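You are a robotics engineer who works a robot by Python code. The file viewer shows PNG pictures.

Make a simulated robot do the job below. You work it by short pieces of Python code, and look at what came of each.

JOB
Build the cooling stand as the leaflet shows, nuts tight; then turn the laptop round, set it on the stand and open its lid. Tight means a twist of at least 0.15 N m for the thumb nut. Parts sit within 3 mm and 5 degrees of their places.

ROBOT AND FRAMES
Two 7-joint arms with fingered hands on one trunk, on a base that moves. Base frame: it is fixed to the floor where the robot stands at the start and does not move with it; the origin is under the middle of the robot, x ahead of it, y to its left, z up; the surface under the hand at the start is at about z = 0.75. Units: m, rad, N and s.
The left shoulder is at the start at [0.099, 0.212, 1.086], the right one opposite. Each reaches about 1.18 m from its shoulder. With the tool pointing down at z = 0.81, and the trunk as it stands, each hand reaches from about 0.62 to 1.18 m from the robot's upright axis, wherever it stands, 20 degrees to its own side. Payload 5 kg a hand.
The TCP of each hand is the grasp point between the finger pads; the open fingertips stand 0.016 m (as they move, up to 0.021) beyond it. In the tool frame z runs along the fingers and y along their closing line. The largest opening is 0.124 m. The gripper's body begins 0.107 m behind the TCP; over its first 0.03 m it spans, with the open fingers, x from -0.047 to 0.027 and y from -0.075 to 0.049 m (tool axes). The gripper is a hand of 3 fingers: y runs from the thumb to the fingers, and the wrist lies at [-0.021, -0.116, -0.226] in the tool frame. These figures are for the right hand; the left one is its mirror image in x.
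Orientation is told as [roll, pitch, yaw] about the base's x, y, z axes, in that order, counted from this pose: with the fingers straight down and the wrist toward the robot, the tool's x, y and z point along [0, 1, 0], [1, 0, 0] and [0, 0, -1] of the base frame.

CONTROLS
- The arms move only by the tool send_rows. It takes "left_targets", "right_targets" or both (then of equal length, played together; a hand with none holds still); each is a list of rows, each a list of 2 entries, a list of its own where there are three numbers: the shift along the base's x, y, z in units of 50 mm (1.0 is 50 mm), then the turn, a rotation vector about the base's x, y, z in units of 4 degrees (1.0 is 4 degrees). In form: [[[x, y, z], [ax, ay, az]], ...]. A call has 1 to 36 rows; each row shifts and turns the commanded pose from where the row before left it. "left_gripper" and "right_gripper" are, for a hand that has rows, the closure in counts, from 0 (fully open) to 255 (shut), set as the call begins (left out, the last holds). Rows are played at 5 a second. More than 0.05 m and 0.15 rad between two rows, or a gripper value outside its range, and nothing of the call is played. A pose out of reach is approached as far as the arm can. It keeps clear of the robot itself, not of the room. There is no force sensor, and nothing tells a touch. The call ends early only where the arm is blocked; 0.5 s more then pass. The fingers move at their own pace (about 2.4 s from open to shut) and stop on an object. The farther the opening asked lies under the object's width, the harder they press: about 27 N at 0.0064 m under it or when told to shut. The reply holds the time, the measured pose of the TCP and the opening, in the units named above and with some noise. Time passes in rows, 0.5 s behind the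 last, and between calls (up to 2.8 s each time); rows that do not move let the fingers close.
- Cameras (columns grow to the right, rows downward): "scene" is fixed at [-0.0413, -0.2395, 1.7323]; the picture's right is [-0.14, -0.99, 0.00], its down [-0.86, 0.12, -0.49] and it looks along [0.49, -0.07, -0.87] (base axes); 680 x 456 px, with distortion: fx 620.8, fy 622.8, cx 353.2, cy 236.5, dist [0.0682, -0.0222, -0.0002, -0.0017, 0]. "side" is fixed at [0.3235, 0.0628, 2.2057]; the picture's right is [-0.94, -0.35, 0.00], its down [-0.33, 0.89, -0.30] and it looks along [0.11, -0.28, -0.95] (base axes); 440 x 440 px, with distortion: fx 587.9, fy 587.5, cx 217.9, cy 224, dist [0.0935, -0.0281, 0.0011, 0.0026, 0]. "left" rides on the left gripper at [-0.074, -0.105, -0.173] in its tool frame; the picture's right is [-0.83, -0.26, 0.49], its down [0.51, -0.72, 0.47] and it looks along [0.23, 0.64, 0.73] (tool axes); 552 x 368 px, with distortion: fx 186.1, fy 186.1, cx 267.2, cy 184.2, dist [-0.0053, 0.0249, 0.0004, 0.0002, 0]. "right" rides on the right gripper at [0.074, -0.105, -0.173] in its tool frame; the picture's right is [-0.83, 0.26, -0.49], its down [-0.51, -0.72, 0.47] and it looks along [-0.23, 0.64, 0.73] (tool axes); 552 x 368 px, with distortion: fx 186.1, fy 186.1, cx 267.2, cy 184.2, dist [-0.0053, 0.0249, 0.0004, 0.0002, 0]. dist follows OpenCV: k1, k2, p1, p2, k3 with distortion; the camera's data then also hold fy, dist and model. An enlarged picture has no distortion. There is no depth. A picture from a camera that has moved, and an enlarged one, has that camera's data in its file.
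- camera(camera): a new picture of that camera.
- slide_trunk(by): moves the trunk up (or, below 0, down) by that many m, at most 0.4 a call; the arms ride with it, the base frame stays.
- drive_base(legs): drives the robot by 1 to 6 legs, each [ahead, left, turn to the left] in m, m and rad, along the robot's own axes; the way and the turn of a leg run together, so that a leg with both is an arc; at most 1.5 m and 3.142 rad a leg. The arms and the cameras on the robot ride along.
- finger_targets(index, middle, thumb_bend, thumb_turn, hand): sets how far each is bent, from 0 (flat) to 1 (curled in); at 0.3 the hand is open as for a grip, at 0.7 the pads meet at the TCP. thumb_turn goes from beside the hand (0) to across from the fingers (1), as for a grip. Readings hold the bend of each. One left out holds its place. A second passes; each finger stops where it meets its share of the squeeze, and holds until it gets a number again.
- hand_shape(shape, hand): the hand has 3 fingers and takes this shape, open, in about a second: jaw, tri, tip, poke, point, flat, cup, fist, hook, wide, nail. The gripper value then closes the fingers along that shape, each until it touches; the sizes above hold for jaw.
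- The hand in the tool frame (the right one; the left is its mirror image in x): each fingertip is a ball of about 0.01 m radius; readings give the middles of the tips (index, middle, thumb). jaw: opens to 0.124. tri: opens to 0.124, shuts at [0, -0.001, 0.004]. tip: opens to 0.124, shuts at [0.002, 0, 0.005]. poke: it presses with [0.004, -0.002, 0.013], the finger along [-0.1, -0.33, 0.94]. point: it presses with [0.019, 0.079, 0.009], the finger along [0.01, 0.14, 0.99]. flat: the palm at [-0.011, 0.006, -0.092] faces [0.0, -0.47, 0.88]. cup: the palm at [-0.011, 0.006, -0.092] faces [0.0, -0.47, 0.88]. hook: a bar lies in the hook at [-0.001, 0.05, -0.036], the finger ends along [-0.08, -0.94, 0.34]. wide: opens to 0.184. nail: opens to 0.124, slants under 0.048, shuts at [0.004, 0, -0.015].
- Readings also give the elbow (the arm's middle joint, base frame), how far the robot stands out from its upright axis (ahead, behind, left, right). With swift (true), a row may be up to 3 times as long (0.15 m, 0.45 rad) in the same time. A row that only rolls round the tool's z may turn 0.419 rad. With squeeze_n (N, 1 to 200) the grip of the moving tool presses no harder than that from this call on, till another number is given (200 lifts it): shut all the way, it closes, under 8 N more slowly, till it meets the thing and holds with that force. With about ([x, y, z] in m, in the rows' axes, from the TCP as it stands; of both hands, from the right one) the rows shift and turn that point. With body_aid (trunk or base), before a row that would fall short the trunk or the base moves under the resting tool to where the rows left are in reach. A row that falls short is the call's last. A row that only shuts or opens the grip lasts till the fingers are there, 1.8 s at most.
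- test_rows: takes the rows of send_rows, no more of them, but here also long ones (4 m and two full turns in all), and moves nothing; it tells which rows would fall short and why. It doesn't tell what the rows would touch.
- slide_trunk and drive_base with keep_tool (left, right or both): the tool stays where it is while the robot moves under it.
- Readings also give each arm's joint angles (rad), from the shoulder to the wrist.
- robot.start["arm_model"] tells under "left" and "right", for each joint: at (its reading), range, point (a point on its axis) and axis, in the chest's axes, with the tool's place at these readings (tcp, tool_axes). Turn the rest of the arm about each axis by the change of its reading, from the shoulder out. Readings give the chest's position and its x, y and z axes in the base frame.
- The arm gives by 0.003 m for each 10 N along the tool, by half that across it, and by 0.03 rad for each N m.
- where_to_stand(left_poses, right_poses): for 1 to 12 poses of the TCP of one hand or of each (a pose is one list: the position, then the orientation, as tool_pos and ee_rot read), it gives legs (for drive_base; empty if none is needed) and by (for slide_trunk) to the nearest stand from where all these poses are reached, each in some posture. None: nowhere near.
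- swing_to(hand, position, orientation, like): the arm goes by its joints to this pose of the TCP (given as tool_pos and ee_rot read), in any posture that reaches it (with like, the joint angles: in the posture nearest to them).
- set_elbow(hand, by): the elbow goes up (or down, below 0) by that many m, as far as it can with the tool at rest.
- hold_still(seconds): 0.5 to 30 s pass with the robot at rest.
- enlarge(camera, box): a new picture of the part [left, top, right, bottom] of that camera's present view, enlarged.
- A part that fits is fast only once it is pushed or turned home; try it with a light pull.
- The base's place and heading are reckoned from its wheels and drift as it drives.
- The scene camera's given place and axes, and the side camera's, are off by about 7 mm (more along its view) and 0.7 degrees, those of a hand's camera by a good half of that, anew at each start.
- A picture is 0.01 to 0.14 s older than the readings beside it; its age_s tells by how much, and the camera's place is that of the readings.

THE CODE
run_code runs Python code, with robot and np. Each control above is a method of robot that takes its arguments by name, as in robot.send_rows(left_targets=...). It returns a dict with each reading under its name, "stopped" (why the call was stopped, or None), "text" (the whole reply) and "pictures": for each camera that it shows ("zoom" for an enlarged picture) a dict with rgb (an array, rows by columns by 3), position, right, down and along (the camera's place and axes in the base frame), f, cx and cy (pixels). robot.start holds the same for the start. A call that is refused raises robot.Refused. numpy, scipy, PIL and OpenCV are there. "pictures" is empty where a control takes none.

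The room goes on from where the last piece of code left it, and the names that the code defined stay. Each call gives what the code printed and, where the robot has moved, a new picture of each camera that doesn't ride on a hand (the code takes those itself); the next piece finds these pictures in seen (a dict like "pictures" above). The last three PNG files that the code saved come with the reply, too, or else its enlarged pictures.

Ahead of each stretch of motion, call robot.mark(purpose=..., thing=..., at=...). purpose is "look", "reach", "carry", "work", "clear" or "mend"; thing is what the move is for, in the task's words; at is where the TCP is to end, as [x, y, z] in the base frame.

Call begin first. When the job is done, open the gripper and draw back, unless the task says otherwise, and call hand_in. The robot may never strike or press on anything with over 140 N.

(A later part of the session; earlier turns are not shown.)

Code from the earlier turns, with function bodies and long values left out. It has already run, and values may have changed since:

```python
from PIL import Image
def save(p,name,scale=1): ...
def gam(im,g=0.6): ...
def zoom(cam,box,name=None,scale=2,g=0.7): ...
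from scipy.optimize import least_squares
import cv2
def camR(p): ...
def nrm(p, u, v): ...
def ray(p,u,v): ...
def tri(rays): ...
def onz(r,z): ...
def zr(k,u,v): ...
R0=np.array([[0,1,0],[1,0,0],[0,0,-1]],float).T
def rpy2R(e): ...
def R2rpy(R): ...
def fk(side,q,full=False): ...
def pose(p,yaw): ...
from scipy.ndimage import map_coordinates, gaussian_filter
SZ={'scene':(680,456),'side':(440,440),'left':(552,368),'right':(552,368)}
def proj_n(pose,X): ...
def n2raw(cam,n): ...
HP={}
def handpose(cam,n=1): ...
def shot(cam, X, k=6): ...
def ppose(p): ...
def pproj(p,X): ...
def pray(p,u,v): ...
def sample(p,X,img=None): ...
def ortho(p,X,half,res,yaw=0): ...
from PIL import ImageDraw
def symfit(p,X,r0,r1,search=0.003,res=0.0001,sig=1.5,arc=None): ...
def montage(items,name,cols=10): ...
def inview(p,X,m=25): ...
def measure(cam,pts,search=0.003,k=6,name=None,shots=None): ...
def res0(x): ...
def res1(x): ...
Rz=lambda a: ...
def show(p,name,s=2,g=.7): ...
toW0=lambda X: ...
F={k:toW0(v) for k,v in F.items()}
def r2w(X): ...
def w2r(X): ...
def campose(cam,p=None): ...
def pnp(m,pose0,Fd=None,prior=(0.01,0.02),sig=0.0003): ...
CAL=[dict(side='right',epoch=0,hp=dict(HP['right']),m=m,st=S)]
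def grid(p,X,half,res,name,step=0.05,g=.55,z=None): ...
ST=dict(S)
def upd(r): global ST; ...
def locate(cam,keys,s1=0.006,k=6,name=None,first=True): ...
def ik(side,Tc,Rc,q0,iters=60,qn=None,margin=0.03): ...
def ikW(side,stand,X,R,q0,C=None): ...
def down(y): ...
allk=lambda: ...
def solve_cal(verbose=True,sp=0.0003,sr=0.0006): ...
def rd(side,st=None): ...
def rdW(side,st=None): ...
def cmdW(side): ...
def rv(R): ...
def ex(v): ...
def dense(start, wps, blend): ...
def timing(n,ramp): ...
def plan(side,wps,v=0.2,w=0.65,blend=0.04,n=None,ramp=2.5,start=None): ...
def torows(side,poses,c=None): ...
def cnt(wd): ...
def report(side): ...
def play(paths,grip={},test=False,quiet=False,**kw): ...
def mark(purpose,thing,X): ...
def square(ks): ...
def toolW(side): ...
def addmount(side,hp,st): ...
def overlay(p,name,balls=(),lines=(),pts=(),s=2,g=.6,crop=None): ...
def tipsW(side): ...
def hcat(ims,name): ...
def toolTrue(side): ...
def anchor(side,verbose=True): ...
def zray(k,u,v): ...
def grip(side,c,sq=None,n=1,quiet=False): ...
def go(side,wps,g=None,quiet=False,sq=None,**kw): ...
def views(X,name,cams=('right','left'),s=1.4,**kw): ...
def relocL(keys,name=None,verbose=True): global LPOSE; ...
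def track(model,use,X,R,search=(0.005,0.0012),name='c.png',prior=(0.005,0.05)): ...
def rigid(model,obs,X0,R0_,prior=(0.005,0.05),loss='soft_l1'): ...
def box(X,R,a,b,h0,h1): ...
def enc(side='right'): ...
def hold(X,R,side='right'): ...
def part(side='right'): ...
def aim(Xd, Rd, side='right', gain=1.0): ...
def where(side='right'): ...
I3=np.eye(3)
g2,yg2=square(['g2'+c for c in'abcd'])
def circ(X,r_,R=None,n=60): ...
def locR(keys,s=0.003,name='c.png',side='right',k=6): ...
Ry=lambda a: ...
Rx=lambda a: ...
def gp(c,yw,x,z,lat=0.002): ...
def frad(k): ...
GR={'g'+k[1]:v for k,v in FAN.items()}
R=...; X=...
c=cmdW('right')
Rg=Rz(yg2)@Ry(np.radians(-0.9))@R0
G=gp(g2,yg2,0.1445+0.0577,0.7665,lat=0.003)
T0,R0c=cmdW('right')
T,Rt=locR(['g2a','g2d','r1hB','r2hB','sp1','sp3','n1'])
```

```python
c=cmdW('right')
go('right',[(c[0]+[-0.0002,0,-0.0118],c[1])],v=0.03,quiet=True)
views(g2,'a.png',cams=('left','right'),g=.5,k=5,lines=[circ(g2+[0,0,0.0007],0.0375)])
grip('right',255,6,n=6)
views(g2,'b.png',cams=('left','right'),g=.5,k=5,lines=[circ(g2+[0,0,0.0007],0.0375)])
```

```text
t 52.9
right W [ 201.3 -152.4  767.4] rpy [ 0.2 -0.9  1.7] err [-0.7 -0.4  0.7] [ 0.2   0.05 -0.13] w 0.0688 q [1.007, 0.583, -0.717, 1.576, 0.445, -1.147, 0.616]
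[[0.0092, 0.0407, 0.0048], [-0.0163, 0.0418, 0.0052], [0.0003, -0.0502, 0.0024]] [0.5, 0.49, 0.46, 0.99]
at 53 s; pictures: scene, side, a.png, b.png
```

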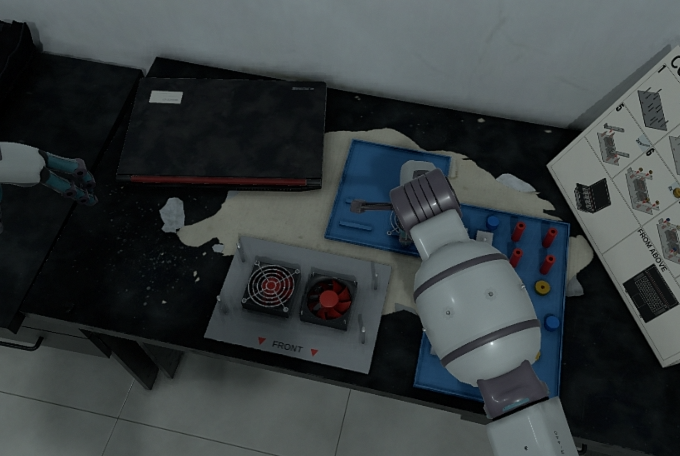

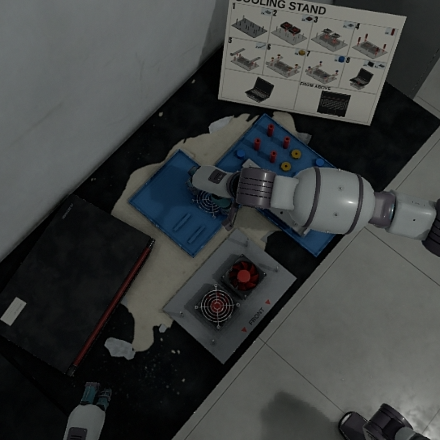

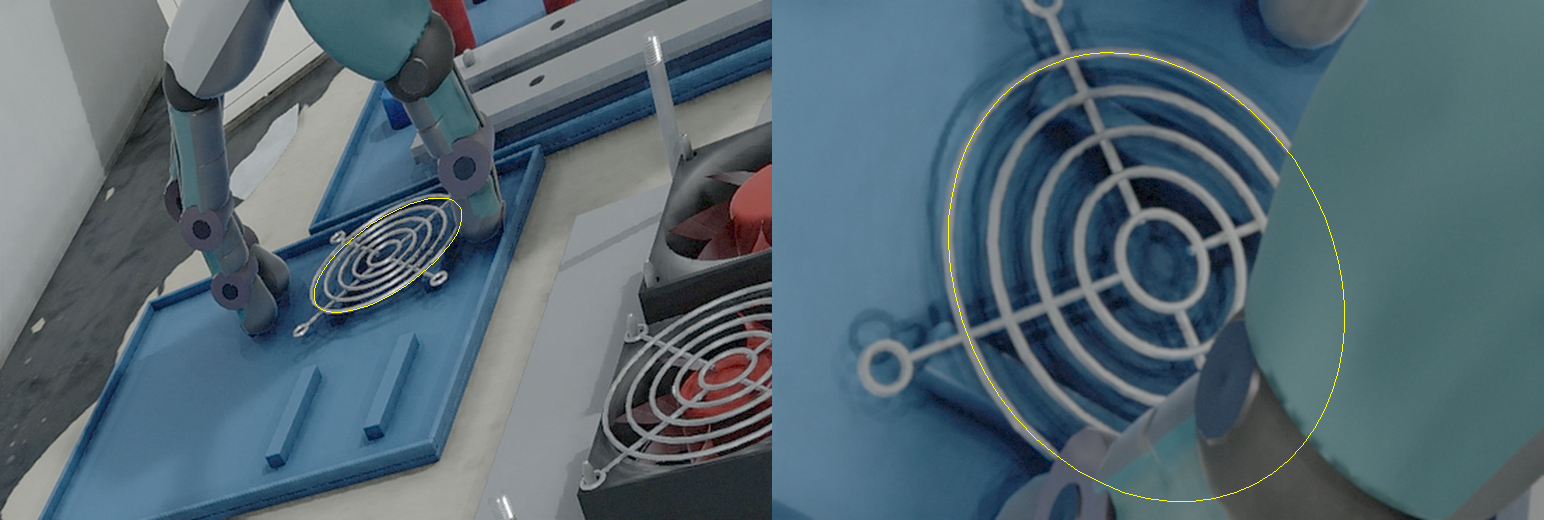

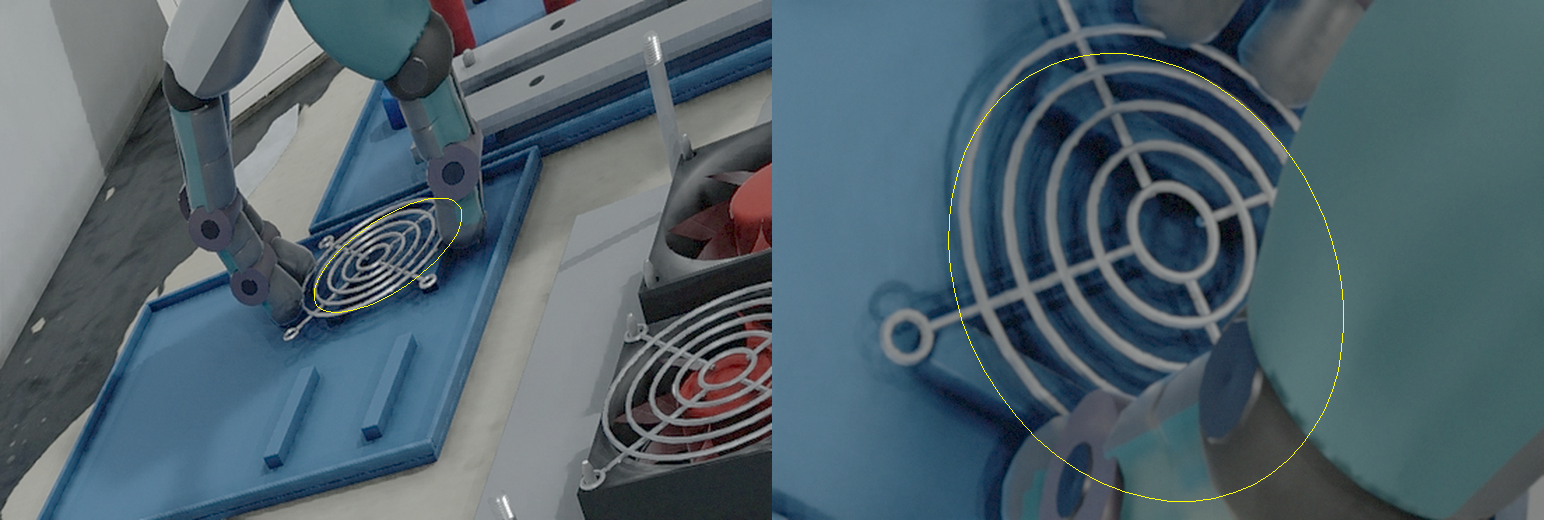

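```python
for c in 'abcd':F.pop('g2'+c)
Rh=Rz(np.radians(-0.5))@Ry(np.radians(-0.8))@R0
H=np.array([0.003,-0.047,0.809])
mark('carry','grille',H-[0,0,0.009])
T0=cmdW('right')[0]
go('right',[(T0+[0,0,0.072],Rg),(H+[0,0,0.03],Rh,0.02),(H,Rh)],v=0.14,blend=0.035);enc()
p=shot('side',[0.03,0.25,0.7474],2.2);grid(p,[0.05,0.22,0.7474],0.2,0.0004,'a.png')
p=shot('scene',[0.03,0.25,0.7474],2.5);grid(p,[0.05,0.22,0.7474],0.2,0.0004,'b.png')
```

```text
t 56.2
right W [  2.8 -47.7 810.9] rpy [ 0.  -0.7 -0.5] err [-0.2 -0.7  1.9] [0.03 0.12 0.  ] w 0.0686 q [0.817, 0.618, -0.794, 2.126, 0.223, -1.51, 0.937]
enc err [-1.5  -1.26  0.05] [-0.06  0.17 -0.05]
at 56 s; pictures: scene, side, a.png, b.png
```

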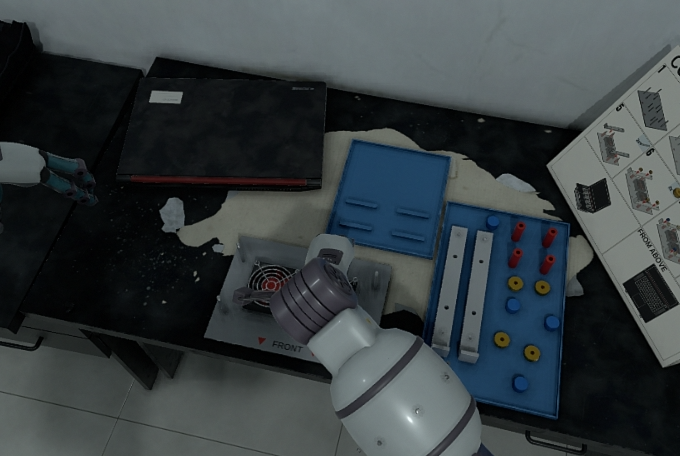

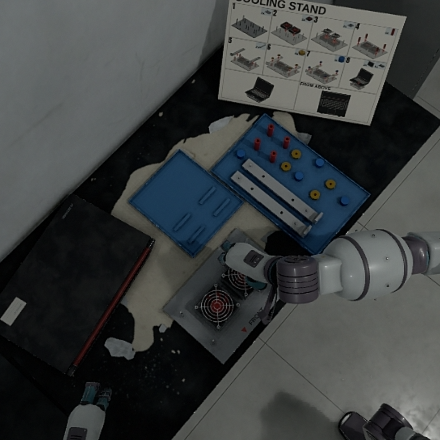

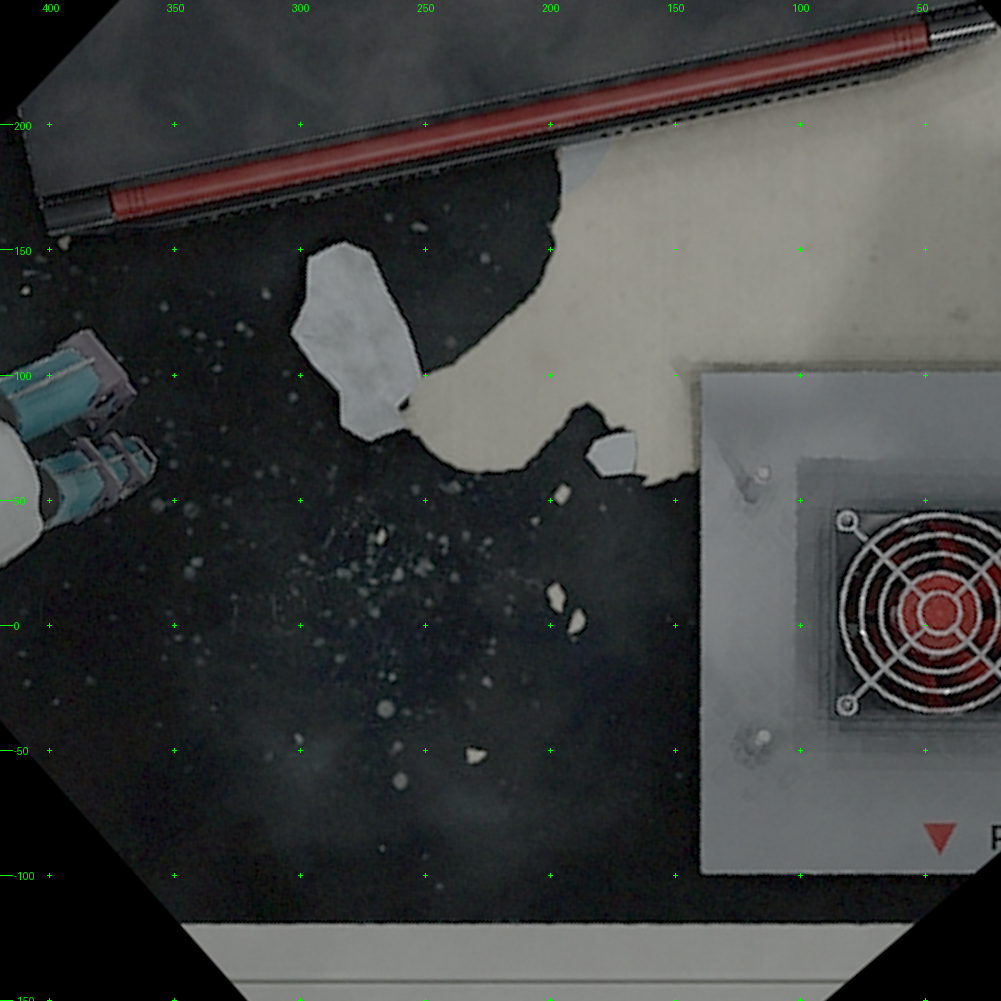

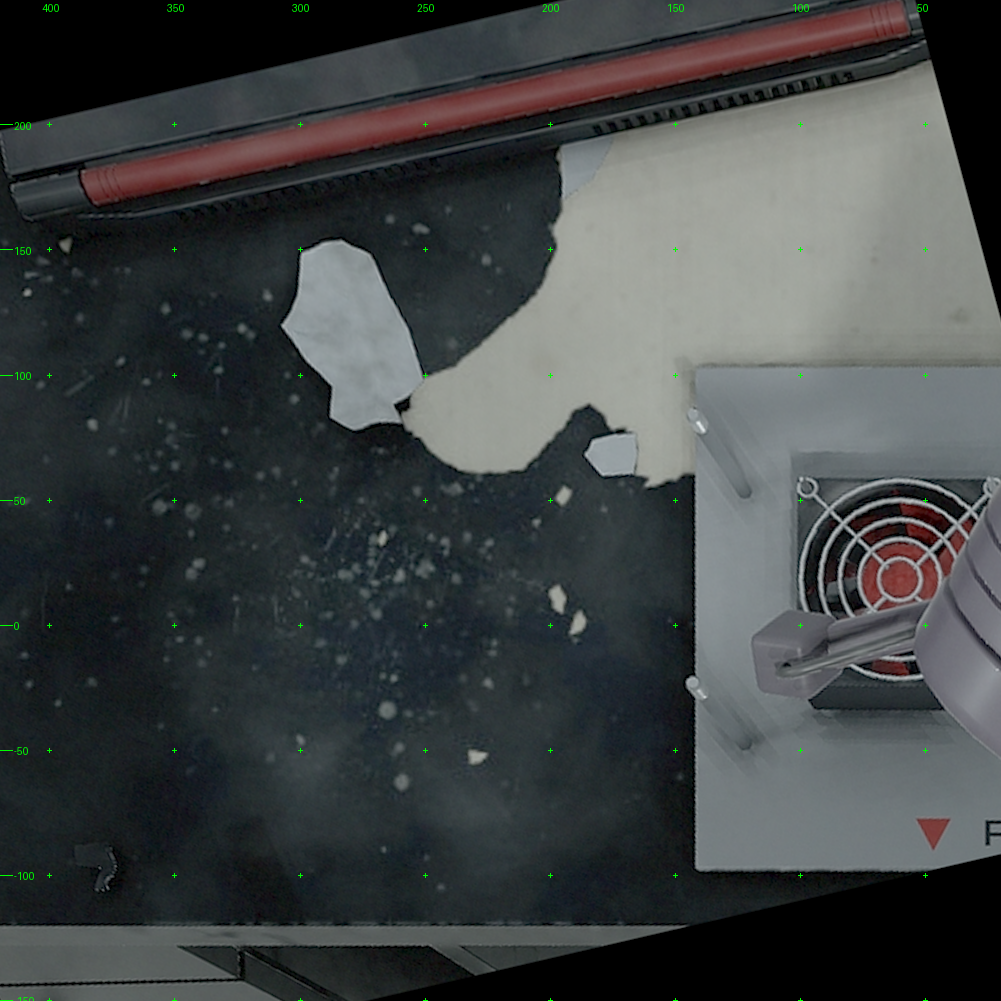

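```python
from scipy.ndimage import label
def blobfit(p,X,kind,half=0.011,res=0.0001):
    im,G=ortho(p,X,half,res)
    v=im.mean(2) if kind=='b' else np.log((im[...,0]+5)/(im[...,1]+5))
    v=gaussian_filter(v,2);n=v.shape[0]//2
    c=v[n-15:n+16,n-15:n+16];hi=np.percentile(c,70);lo=np.percentile(v,25)
    lab,_=label(v>(hi+lo)/2);ids=lab[n-15:n+16,n-15:n+16];ids=ids[ids>0]
    mk=lab==np.bincount(ids).argmax() if len(ids) else np.ones_like(v,bool)
    W=G[mk].mean(0);a=np.sqrt(mk.sum()/np.pi)*res
    u=(im/im.max()*255).clip(0,255).astype(np.uint8);u[cv2.morphologyEx(mk.astype(np.uint8),cv2.MORPH_GRADIENT,np.ones((2,2),np.uint8))>0]=(0,255,0)
    return dict(W=W,n=proj_n(ppose(p),W),r=a,vis=Image.fromarray(u).resize((130,130)),cam=p['cam'],hp=p['hp'])
def measure(cam,pts,search=0.003,k=6,name=None,shots=None):
    shots=[] if shots is None else shots;out={}
    for key,X in pts.items():
        po=campose(cam,HP.get(cam))
        if (X-po[0])@po[1][:,2]<0.02: continue
        uv=n2raw(cam,proj_n(po,X))
        if not(4<uv[0]<SZ[cam][0]-4 and 4<uv[1]<SZ[cam][1]-4): continue
        bl=key[0] in'bT'
        r0,r1=(0,0.008) if bl else frad(key)
        p=next((q for q in shots if all(inview(q,X+np.array([a,b,0])*(r1+search),3) for a in(-1,1) for b in(-1,1))),None)
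        if p is None: p=shot(cam,X,k);shots.append(p)
        out[key]=blobfit(p,X,key[0]) if bl else symfit(p,X,r0,r1,search,sig=2.0 if cam=='right' else 1.5)
    if name: montage([(k_+' %.1f'%(v['r']*1000),v['vis']) for k_,v in out.items()],name)
    return out
NB={'b1':[.011,.197,.7474],'b2':[.001,.189,.7474],'b3':[.052,.195,.7474],'b4':[-.052,.230,.7474],'b5':[-.034,.2655,.7474],'b6':[-.063,.260,.7474],'TL':[-.084,.045,.752]}
NB={k:np.array(v) for k,v in NB.items()}
ma=measure('side',NB);mb=measure('scene',{k:ma[k]['W'] for k in NB})
def oray(v):
    o,R=campose(v['cam'],v['hp']);d=R@np.r_[v['n'],1];return o,d/np.linalg.norm(d)
for k in NB:
    X,e=tri([oray(ma[k]),oray(mb[k])]);F[k]=X;print(k,X*1000,e[0]*2000)
F['TR']=F['TL']*[1,-1,1]
handpose('left');HP['left']['Wpose']=CAL[-1]['hp']['Wpose']
ks=['b1','b2','b3','b4','b5','b6','TL','TR','tipB1','tipF1','tipB2','tipF2','sp1','sp2','sp3','r1hB','r1hF','r2hB','r2hF','n1','n2']
m=measure('left',{k:F[k] for k in ks},0.0015,name='a.png')
po,dx,e=pnp(m,HP['left']['Wpose'],prior=(0.001,0.002));print(dx,e)
```

```text
b1 [ 11.0471 197.4031 745.8709] 0.09029919214393524
b2 [  1.0818 189.2191 745.8741] 0.09348550702909655
b3 [ 52.3022 195.1356 745.7889] 0.018507445967245614
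b4 [-52.2755 229.9819 745.87  ] 0.207501438139645
b5 [-33.5732 265.8301 745.8103] 0.19731736584099688
b6 [-62.4106 259.8947 745.6481] 0.18980556232210377
TL [-84.1829  44.9899 754.1277] 0.010511145078275367
[-0.0007  0.0007 -0.0001 -0.0009  0.0008  0.0006] {'b1': np.float64(0.05), 'b2': np.float64(0.04), 'b3': np.float64(0.14), 'b4': np.float64(0.05), 'b5': np.float64(0.05), 'b6': np.float64(0.08), 'TL': np.float64(0.11), 'TR': np.float64(0.17), 'tipB1': np.float64(0.24), 'tipF1': np.float64(0.49), 'tipB2': np.float64(0.52), 'tipF2': np.float64(0.07), 'sp1': np.float64(0.08), 'sp2': np.float64(0.11), 'sp3': np.float64(2.87), 'r1hB': np.float64(2.63), 'r1hF': np.float64(0.23), 'r2hB': np.float64(1.07), 'r2hF': np.float64(0.22), 'n1': np.float64(0.07)}
at 56 s; pictures: a.png
```

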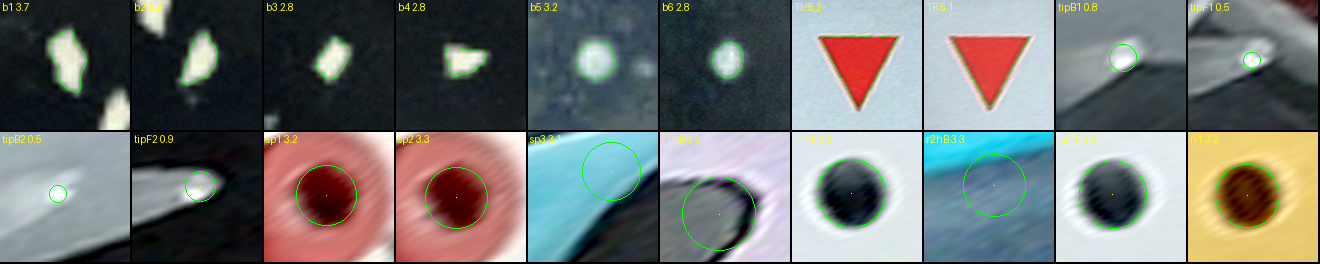

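```python
HP['left']['Wpose']=po;LPOSE=dict(HP['left'])
LK=['b1','b2','b3','b4','b6','TL','TR']
def relocL(extra=(),name=None):
    global LPOSE
    handpose('left');HP['left']['Wpose']=LPOSE['Wpose']
    m=measure('left',{k:F[k] for k in LK+list(extra) if k in F},0.0012,name=name)
    po,dx,e=pnp(m,LPOSE['Wpose'],prior=(0.0004,0.0006),sig=0.0002)
    print('left',(dx*1000).round(2),{k:float(v) for k,v in e.items()})
    HP['left']['Wpose']=po;LPOSE=dict(HP['left'])
T,Rt=locR(['tipB2','tipF2','tipB1','tipF1','postBL','postFL','TL'],name='b.png')
X,R=track(GR,{'left':['ga','gb','gd'],'side':['ga','gd'],'right':['ga','gd','hub']},np.array([0,-0.05,0.8015]),np.eye(3),search=(0.004,0.001))
hold(X,R)
```

```text
locR ['tipB2', 'tipB1', 'tipF1', 'postFL', 'TL'] true-enc [ 2.25  0.64 -0.04  0.87 -2.19 -1.05]
  true [  3.74 -47.62 809.02] [-0.01 -0.76 -0.61] true-cmd [ 0.74 -0.62  0.02] [-0.01  0.04 -0.11]
pose [  1.11 -51.45 800.51] rpy [-1.   -0.49  0.75] res [('le', 'ga', 0.09), ('le', 'gb', 0.03), ('le', 'gd', 0.05), ('si', 'ga', 0.1), ('si', 'gd', 0.14), ('ri', 'ga', 0.16), ('ri', 'gd', 0.17), ('ri', 'hub', 0.34)]
pose [  1.11 -51.46 800.5 ] rpy [-1.   -0.49  0.75] res [('le', 'ga', 0.1), ('le', 'gb', 0.03), ('le', 'gd', 0.07), ('si', 'ga', 0.1), ('si', 'gd', 0.14), ('ri', 'ga', 0.15), ('ri', 'gd', 0.18), ('ri', 'hub', 0.34)]
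in tool [-3.2  -0.45  8.56] [ 0.13 -0.93 -1.3 ]
at 56 s; pictures: b.png, c.png
```

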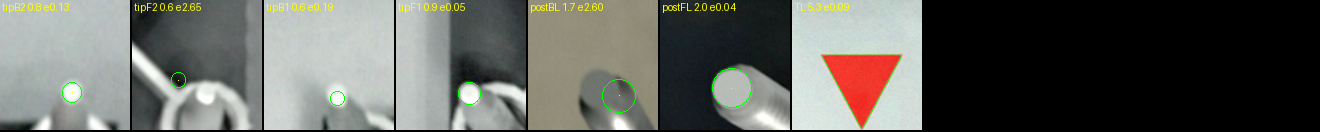

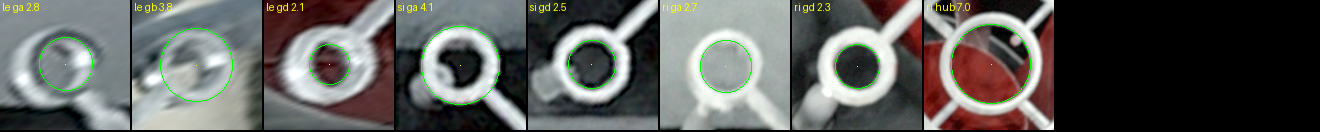

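```python
def delta(X,R,Xd,Rd,side='right',gain=1.0):
    # commanded pose that takes a held thing from (X,R) to (Xd,Rd)
    c=cmdW(side);dR=Rd@R.T;d=np.array(Xd)-X;d[:2]*=gain
    return X+d+dR@(c[0]-X),dR@c[1]
go('right',[delta(X,R,[0,-0.05,0.7972],I3)],v=0.02,quiet=True)
relocL(['sp1','sp2'])
X,R=track(GR,{'left':['ga','gb','gd'],'side':['ga','gd']},np.array([0,-0.05,0.7972]),np.eye(3),search=(0.002,0.001),prior=(0.002,0.005))
```

```text
left [ 0.07  0.03 -0.18 -0.16 -0.39 -0.06] {'b1': 0.03, 'b2': 0.03, 'b3': 0.08, 'b4': 0.08, 'b6': 0.06, 'TL': 0.01, 'TR': 0.03, 'sp1': 0.08, 'sp2': 0.06}
pose [  0.43 -49.76 796.78] rpy [-0.15  0.48 -0.04] res [('le', 'ga', 0.09), ('le', 'gb', 0.07), ('le', 'gd', 0.18), ('si', 'ga', 0.27), ('si', 'gd', 0.15)]
pose [  0.34 -49.78 796.46] rpy [ 0.29  0.63 -0.16] res [('le', 'ga', 0.06), ('le', 'gb', 0.12), ('le', 'gd', 0.19), ('si', 'ga', 0.35), ('si', 'gd', 0.18)]
at 57 s; pictures: scene, side, c.png
```

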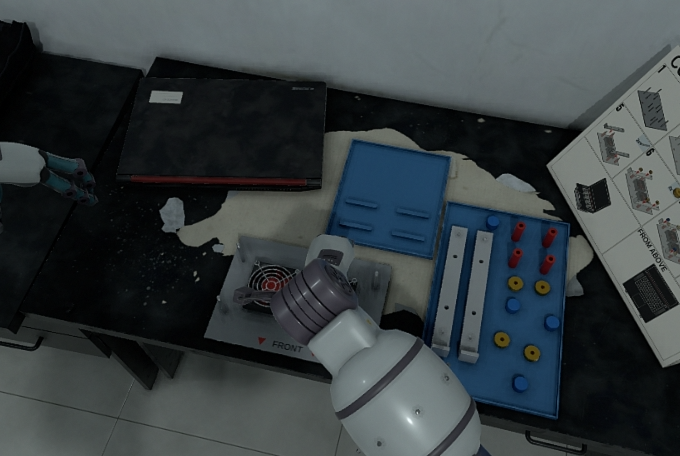

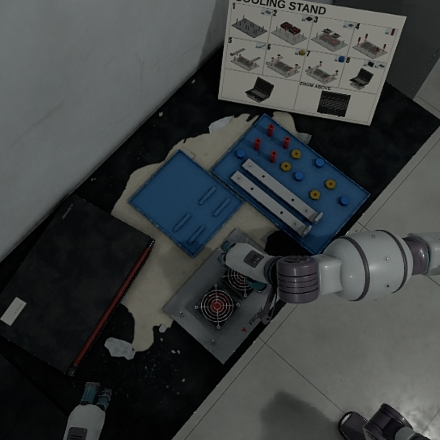

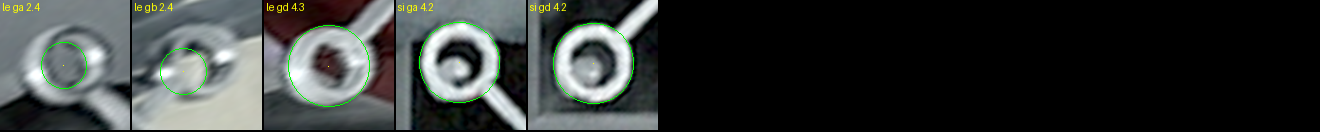

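```python
c=cmdW('right')
go('right',[(c[0]+[-0.0003,0,-0.0048],c[1])],v=0.02,quiet=True)
mark('clear','grille',c[0]+[0,0,0.04])
grip('right',cnt(0.088),n=1,quiet=True)
views([0,-0.05,0.79],'a.png',cams=('left',),s=2.6,g=.5)
```

```text
at 59 s; pictures: scene, side, a.png
```

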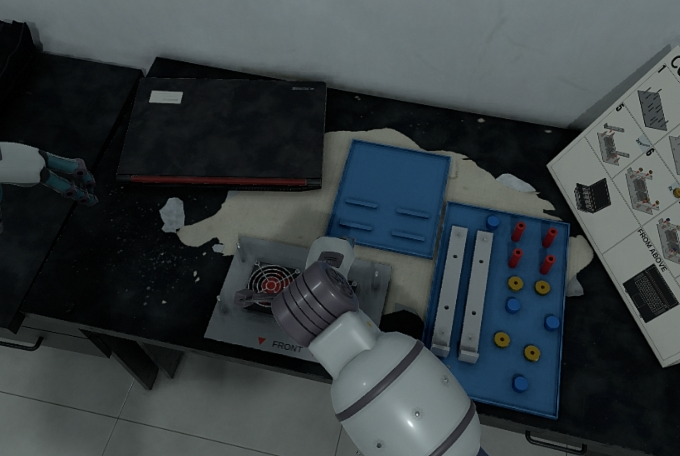

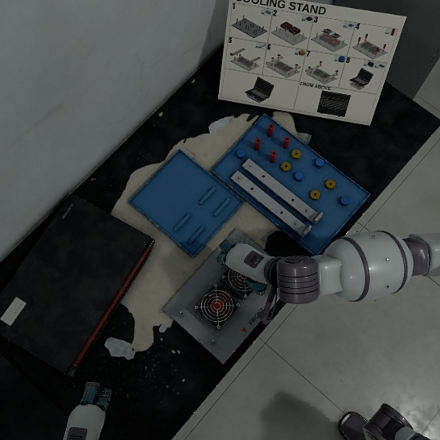

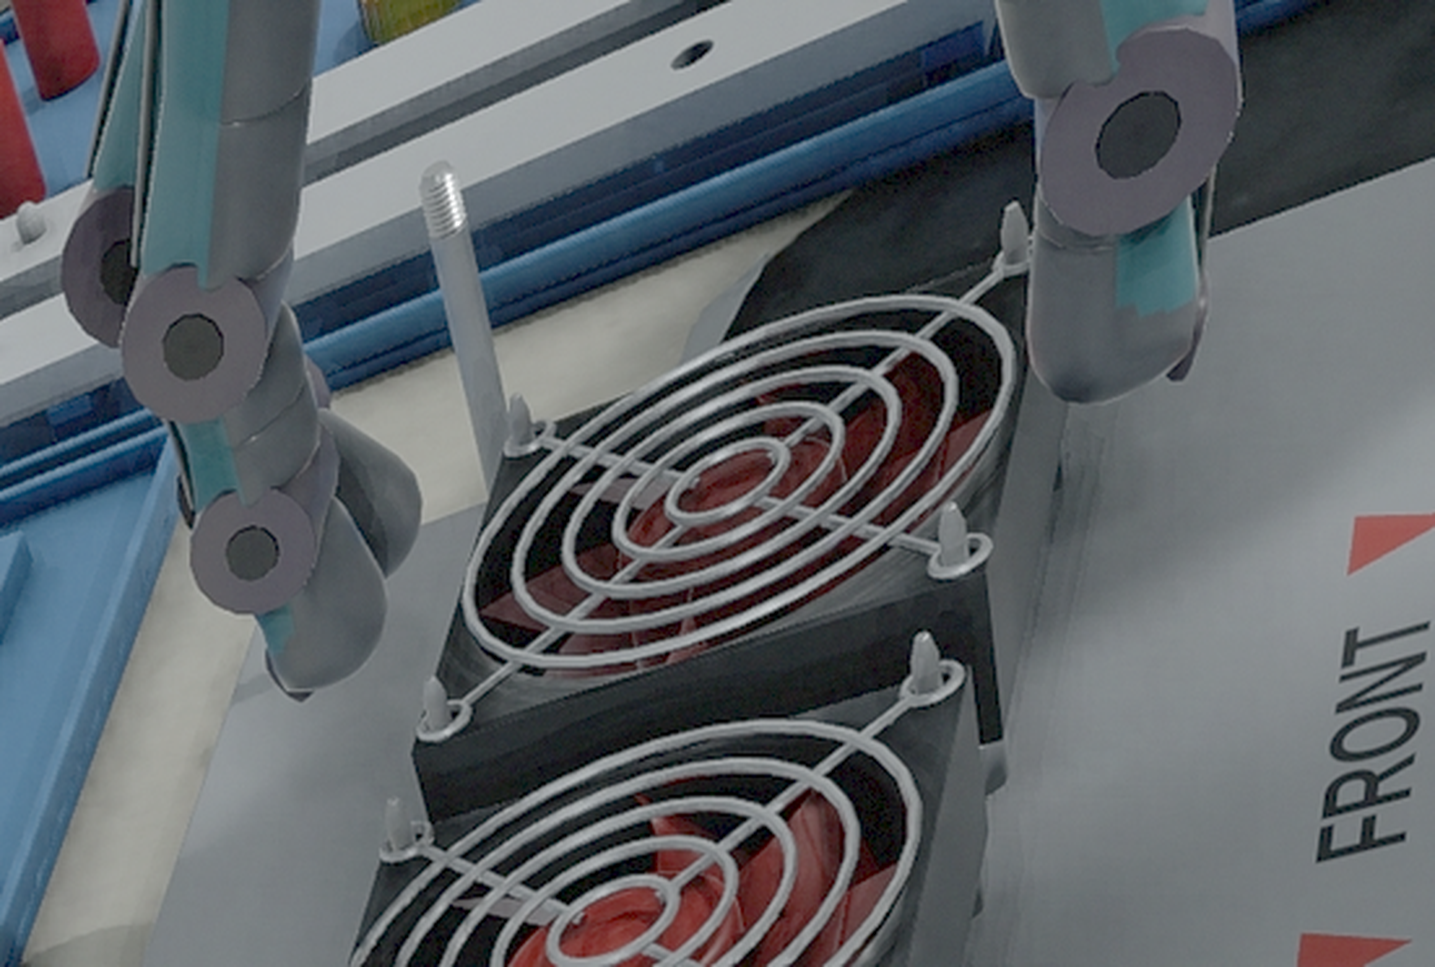

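```python
T0,R0c=cmdW('right')
go('right',[(T0+[0,0,0.035],R0c,0.02),(T0+[0.03,-0.04,0.05],R0)],v=0.18,quiet=True)
def spG(k): return F[k]+[-0.0023,0.003,-0.004]
G=spG('sp1')
mark('reach','spacer',G)
go('right',[(G+[0,0,0.07],R0),(G+[0,0,0.022],R0)],v=0.2,blend=0.035,g=cnt(0.032))
print(ST['right_fingertips'])
T,Rt=locR(['sp1','sp2','sp3','sp4','r1hB','r2hB','n1','n2','c1'])
views(F['sp1'],'a.png',cams=('right','left'),g=.5)
```

```text
t 62.4
right W [ 204.2 -343.6  814.6] rpy [ 0.   0.2 -0.2] err [-1.7  0.5  1.5] [ 0.03  0.18 -0.21] w 0.0326 q [1.0, 0.803, -0.576, 1.518, 0.709, -1.087, 0.4]
[[0.0096, 0.0261, 0.0051], [-0.0148, 0.0267, 0.005], [0.0002, -0.0264, 0.0032]]
locR ['sp1', 'sp3', 'sp4', 'n1', 'n2', 'c1'] true-enc [ 1.2   0.54 -0.76 -0.35 -0.67 -0.28]
  true [ 206.28 -343.01  813.66] [ 0.02  0.16 -0.28] true-cmd [0.42 1.   0.48] [ 0.02  0.16 -0.28]
at 62 s; pictures: scene, side, c.png, a.png
```

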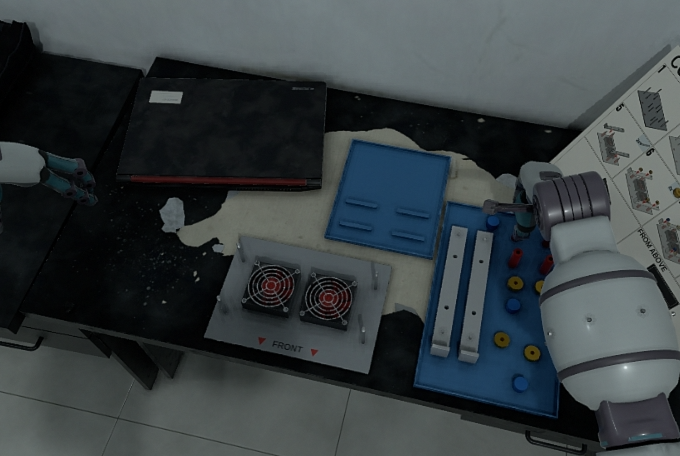

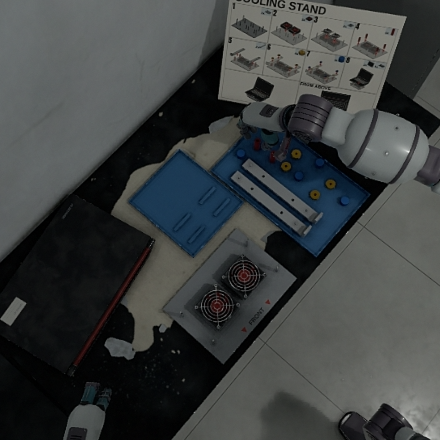

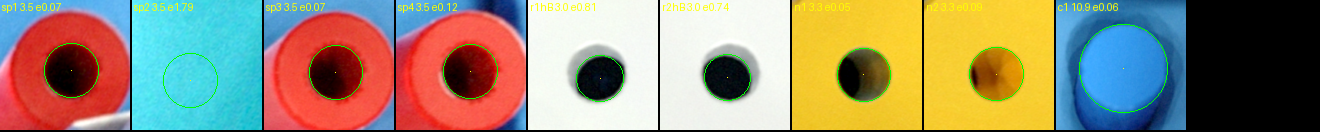

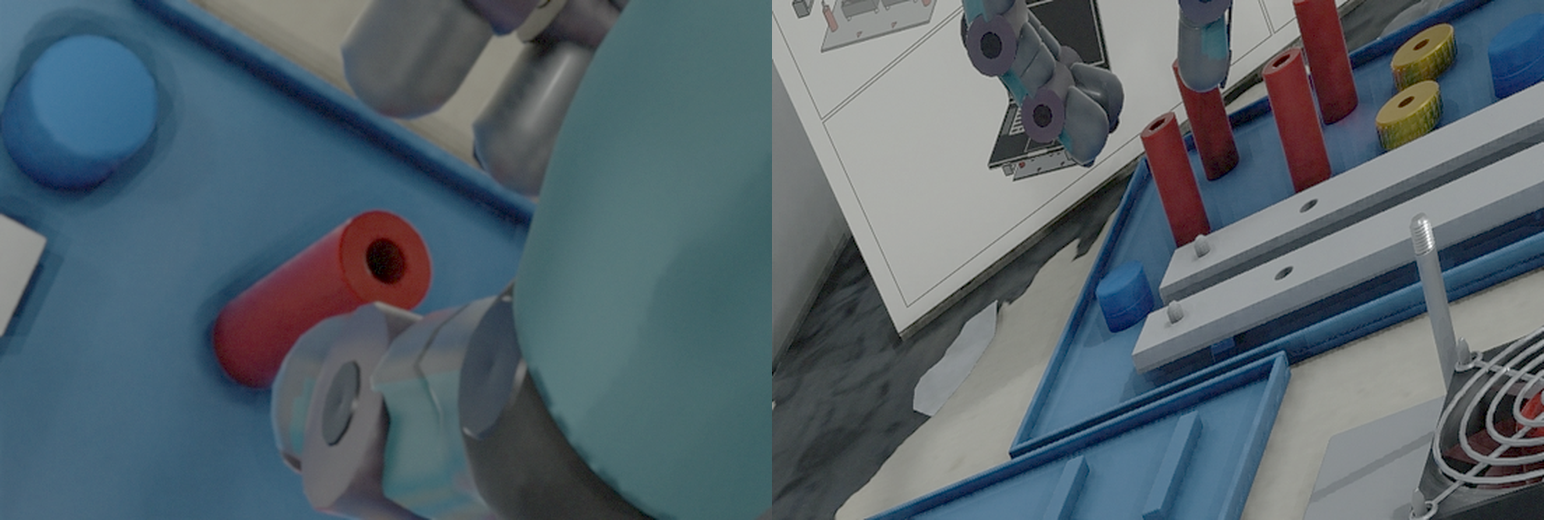

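```python
_fr3=frad
def frad(k):
    if k[0]=='r': return (0.0034,0.0040)
    return _fr3(k)
def descend_to(G,T,R=None,v=0.05,side='right',gain=1.0,g=None):
    c=cmdW(side);d=np.array(G)-T;d[:2]*=gain
    return go(side,[(c[0]+d*[1,1,0.3],c[1] if R is None else R,0.004),(c[0]+d,c[1] if R is None else R)],v=v,quiet=True,g=g)
descend_to(G,T)
grip('right',255,8,n=3)
COL={'red':np.array([1,-.5,-.5]),'yellow':np.array([.6,.4,-1]),'blue':np.array([-1,0.1,.9])}
from scipy.spatial import ConvexHull
from scipy.ndimage import gaussian_filter1d
def cylfit(pics,X,R,r_,h,col,ws=(0.003,0.0015,0.0008,0.0006),name='c.png',prior=(0.005,0.1),holes=(),thr=12,crop=0.04):
    X=np.array(X,float);X0=X.copy();R00=R.copy()
    t=np.linspace(0,2*np.pi,60,endpoint=False)
    L=np.vstack([np.c_[r_*np.cos(t),r_*np.sin(t),np.full(60,z)] for z in(0,-h)])
    feats=[gaussian_filter(np.asarray(p['rgb'],np.float32)@COL[col].astype(np.float32),1.0) for p in pics]
    for w in ws:
        ob=[]
        for p,fe in zip(pics,feats):
            uv=pproj(p,X+L@R.T);hv=ConvexHull(uv).vertices;cen=uv.mean(0)
            sc=np.linalg.norm(pproj(p,X+0.001*ppose(p)[1][:,0])-pproj(p,X))/0.001
            for a,b in zip(hv,np.roll(hv,-1)):
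                d=uv[b]-uv[a];ln=np.linalg.norm(d);n=np.array([d[1],-d[0]])/ln
                if n@(uv[a]-cen)<0:n=-n
                k=max(1,int(ln/sc/0.001))
                for s in (np.arange(k)+.5)/k:
                    q=uv[a]+d*s;W_=max(w*sc,2.5);ss=np.arange(-W_-3,W_+3.01,.25)
                    pr=map_coordinates(fe,[q[1]+ss*n[1],q[0]+ss*n[0]],order=1,mode='constant',cval=np.nan)
                    if np.isnan(pr).any(): continue
                    g=-np.gradient(gaussian_filter1d(pr,2));i=12+np.argmax(g[12:-12])
                    if i<=12 or i>=len(ss)-13: continue
                    ins,out=pr[i-12],pr[i+12]
                    if ins<thr or ins-out<thr*0.7 or out>0.6*ins: continue
                    ob.append((p,L[a]+(L[b]-L[a])*s,q+n*ss[i],n,sc))
        grp=[[o for o in ob if o[0] is p] for p in pics]
        arr=[(p,np.array([o[1] for o in g]),np.array([o[2] for o in g]),np.array([o[3] for o in g]),g[0][4]) for p,g in zip(pics,grp) if g]
        def mk(x): return X0+x[:3],ex([x[3],x[4],0])@R00
        def f(x):
            Xn,Rn=mk(x);r=[]
            for p,Lp,Q,N,sc in arr: r.append((((pproj(p,Xn+Lp@Rn.T)-Q)*N).sum(1)/sc+x[5])/0.0002)
            for v in holes:
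                po=campose(v['cam'],v['hp']);r.append((proj_n(po,Xn)-v['n'])*np.linalg.norm(Xn-po[0])/0.0002*3)
            return np.concatenate(r+[x[:3]/prior[0],x[3:5]/prior[1],[x[5]/0.0001]])
        x0=np.r_[X-X0,rv(R@R00.T)[:2],0]
        o=least_squares(f,x0,loss='cauchy',f_scale=max(1,w/0.0008),x_scale=0.001);X,R=mk(o.x)
    bot=X-h*R[:,2]
    sd=np.sqrt(np.diag(np.linalg.pinv(o.jac.T@o.jac)))
    print('cyl top',(X*1000).round(2),'bottom',(bot*1000).round(2),'tilt',np.degrees(rv(R)[:2]).round(2),'n',[len(g) for g in grp],'med %.2f'%(np.median(np.abs(o.fun))*0.2),'dr %.2f'%(o.x[5]*1000),'sd',(sd[:3]*1000).round(2),np.degrees(sd[3:5]).round(2))
    if name:
        ims=[]
        for p,g in zip(pics,grp):
            sc=np.linalg.norm(pproj(p,X+0.001*ppose(p)[1][:,0])-pproj(p,X))/0.001;s=min(5,260/(crop*sc))
            im=overlay(p,None,lines=[circ(X,r_,R),circ(bot,r_,R)],s=s,g=.55);d=ImageDraw.Draw(im)
            for o_ in g:
                x,y=(o_[2]+.5)*s-.5;d.ellipse([x-1,y-1,x+1,y+1],fill=(0,255,0))
            x,y=(pproj(p,(X+bot)/2)+.5)*s;ims.append(im.crop((int(x-260),int(y-260),int(x+260),int(y+260))))
        hcat(ims,name)
    return X,R
def pics(X,cams):
    for c in cams:
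        if c in('left','right') and c not in HP:
            handpose(c)
            if c=='left': HP['left']['Wpose']=LPOSE['Wpose']
    return [shot(c,X) for c in cams]
T,Rt=locR(['sp3','sp4','r1hB','r2hB','n1','n2','c1'],name=None)
X,R=cylfit(pics(F['sp1']-[0,0,.02],['right','left','side']),F['sp1'],I3,0.008,0.045,'red')
```

```text
t 65.6
right W [ 205.1 -345.3  791.5] rpy [ 0.   0.1 -0.2] err [-0.4 -0.3  0.7] [ 0.03  0.06 -0.21] w 0.0064 q [0.983, 0.787, -0.581, 1.487, 0.695, -1.051, 0.391]
[[0.0082, 0.0127, 0.0055], [-0.016, 0.0102, 0.0052], [0.0003, -0.0139, 0.0036]] [0.68, 0.7, 0.67, 1.0]
locR ['sp3', 'sp4', 'r1hB', 'r2hB', 'n1', 'n2', 'c1'] true-enc [ 0.8   0.54  0.56 -1.18 -0.4  -1.21]
  true [ 206.86 -344.33  790.57] [ 0.02  0.1  -0.27] true-cmd [ 1.41  0.67 -0.14] [ 0.02  0.1  -0.27]
cyl top [ 209.13 -346.8   795.63] bottom [ 207.78 -347.56  750.66] tilt [-0.96  1.73] n [61, 50, 42] med 0.08 dr -0.16 sd [0.07 0.08 0.11] [0.2  0.15]
at 66 s; pictures: scene, side, c.png
```

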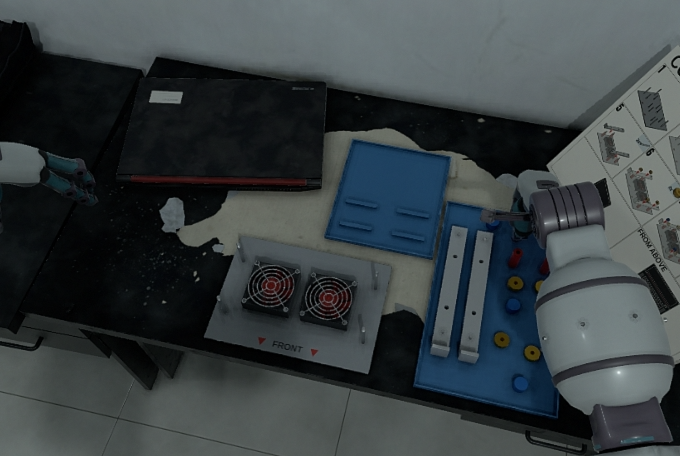

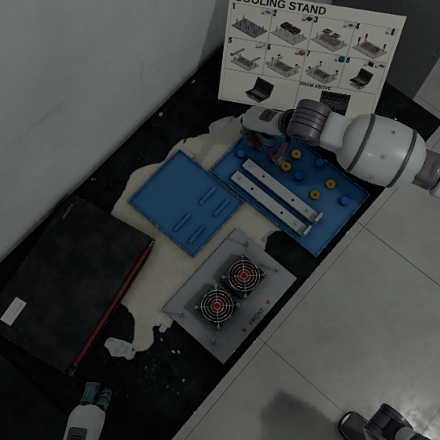

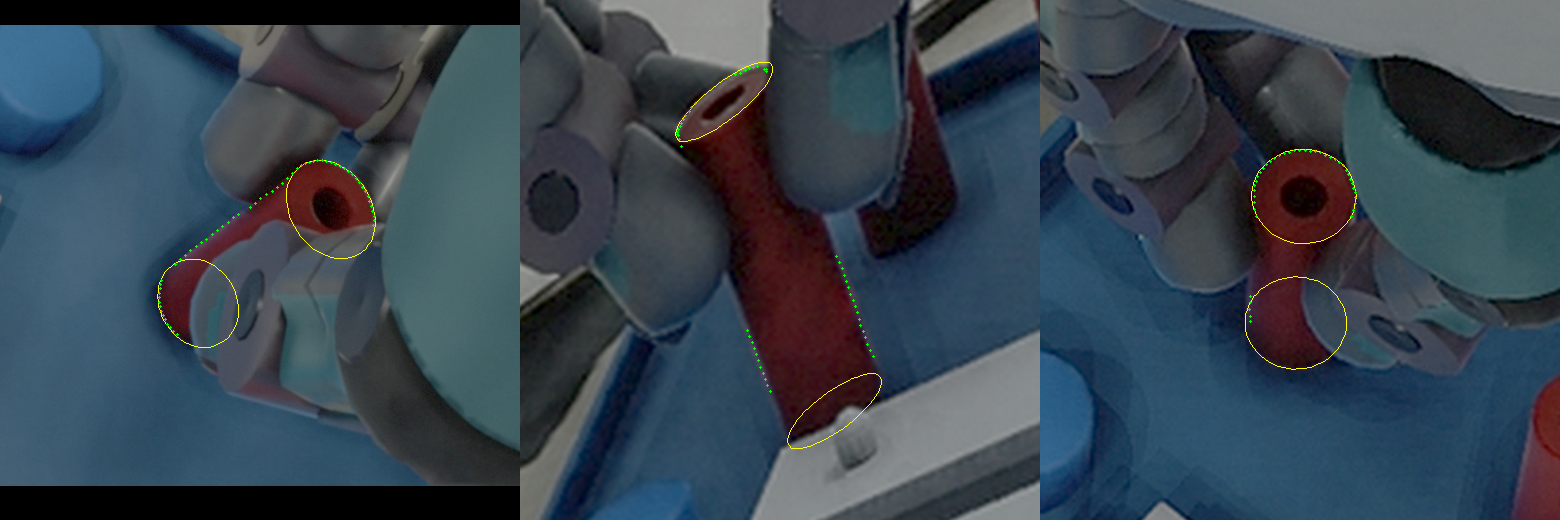

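```python
def carry(X,R,Xd,Rd,up,thing,final,v=0.2,side='right',over=0.02):
    c=cmdW(side);Tn,Rn=delta(X,R,Xd,Rd,side)
    mark('carry',thing,Tn+[0,0,final])
    zt=max(up,Tn[2]+over)
    go(side,[([c[0][0],c[0][1],zt],c[1],0.04),([Tn[0],Tn[1],zt],Rn,min(0.03,(zt-Tn[2])/2)),(Tn,Rn)],v=v,quiet=True)
    HP.clear()
F.pop('sp1')
tgt=F['postBL']+[0,0,0.045+0.005]
carry(X,R,tgt,I3,0.89,'spacer',-0.067)
relocL()
T,Rt=locR(['postFL','b1','b2','b3','b4','b5','b6','TL','tipF1'],name='b.png')
X,R=cylfit(pics(tgt-[0,0,.02],['right','left','side','scene']),tgt,I3,0.008,0.045,'red')
```

```text
left [ 0.06 -0.46  0.16  0.1  -0.14 -0.07] {'b1': 0.04, 'b2': 0.04, 'b3': 0.06, 'b4': 0.09, 'b6': 0.06, 'TL': 0.02, 'TR': 0.09}
locR ['postFL', 'b1', 'b2', 'b3', 'b4', 'b5', 'b6'] true-enc [ 0.91  0.06  0.13 -0.35 -1.67 -2.09]
  true [ 46.47 122.04 860.64] [ 0.88 -1.52  0.11] true-cmd [ 0.01  0.14 -0.66] [-0.08  0.21  0.12]
cyl top [ 48.94 119.65 866.27] bottom [ 48.24 120.39 821.28] tilt [0.94 0.9 ] n [55, 101, 0, 0] med 0.09 dr -0.26 sd [0.13 0.18 0.08] [0.28 0.22]
at 70 s; pictures: scene, side, b.png
```

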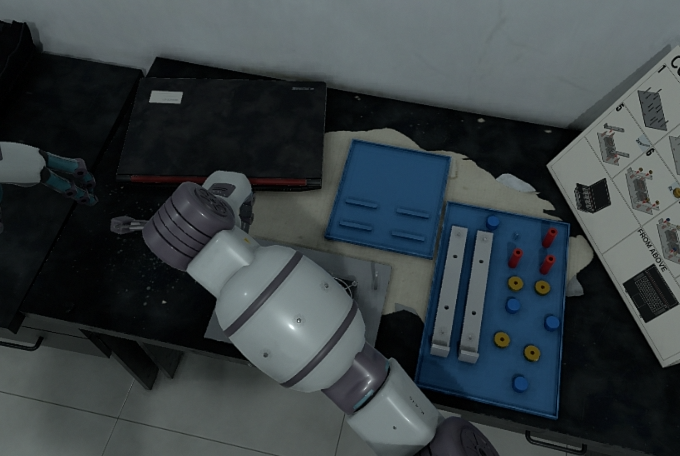

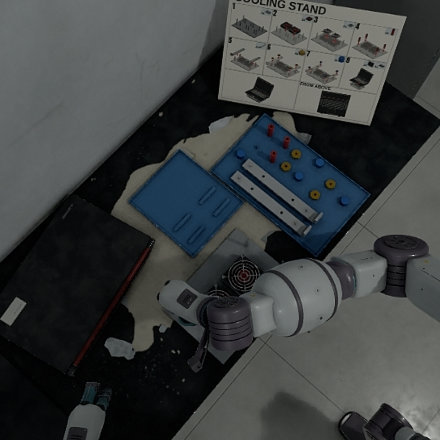

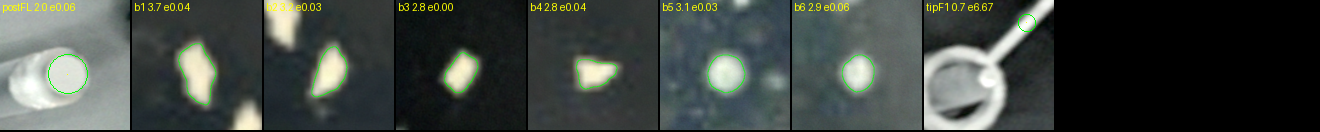

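```python
pp=pics(tgt-[0,0,.025],['right','left'])
hole=measure('right',{'sp':X},0.001)['sp'];print(hole['W']*1000,hole['r'])
X,R=cylfit(pp,X,R,0.008,0.045,'red',ws=(0.001,0.0006),holes=[hole])
overlay(pp[1],'a.png',pts=[F['postBL'],F['postFL'],X-0.045*R[:,2]],lines=[circ(F['postBL'],0.002)],s=2.6)
overlay(pp[0],'b.png',pts=[F['postBL'],X-0.045*R[:,2]],lines=[circ(F['postBL'],0.002),circ(F['postBL']*[1,1,0]+[0,0,.754],0.003)],s=2.6)
```

```text
[ 48.3359 119.5827 866.2671] 0.0035
cyl top [ 48.58 119.67 866.32] bottom [ 48.28 120.38 821.33] tilt [0.91 0.38] n [61, 98] med 0.09 dr -0.25 sd [0.13 0.08 0.08] [0.17 0.22]
at 70 s; pictures: c.png, a.png, b.png
```

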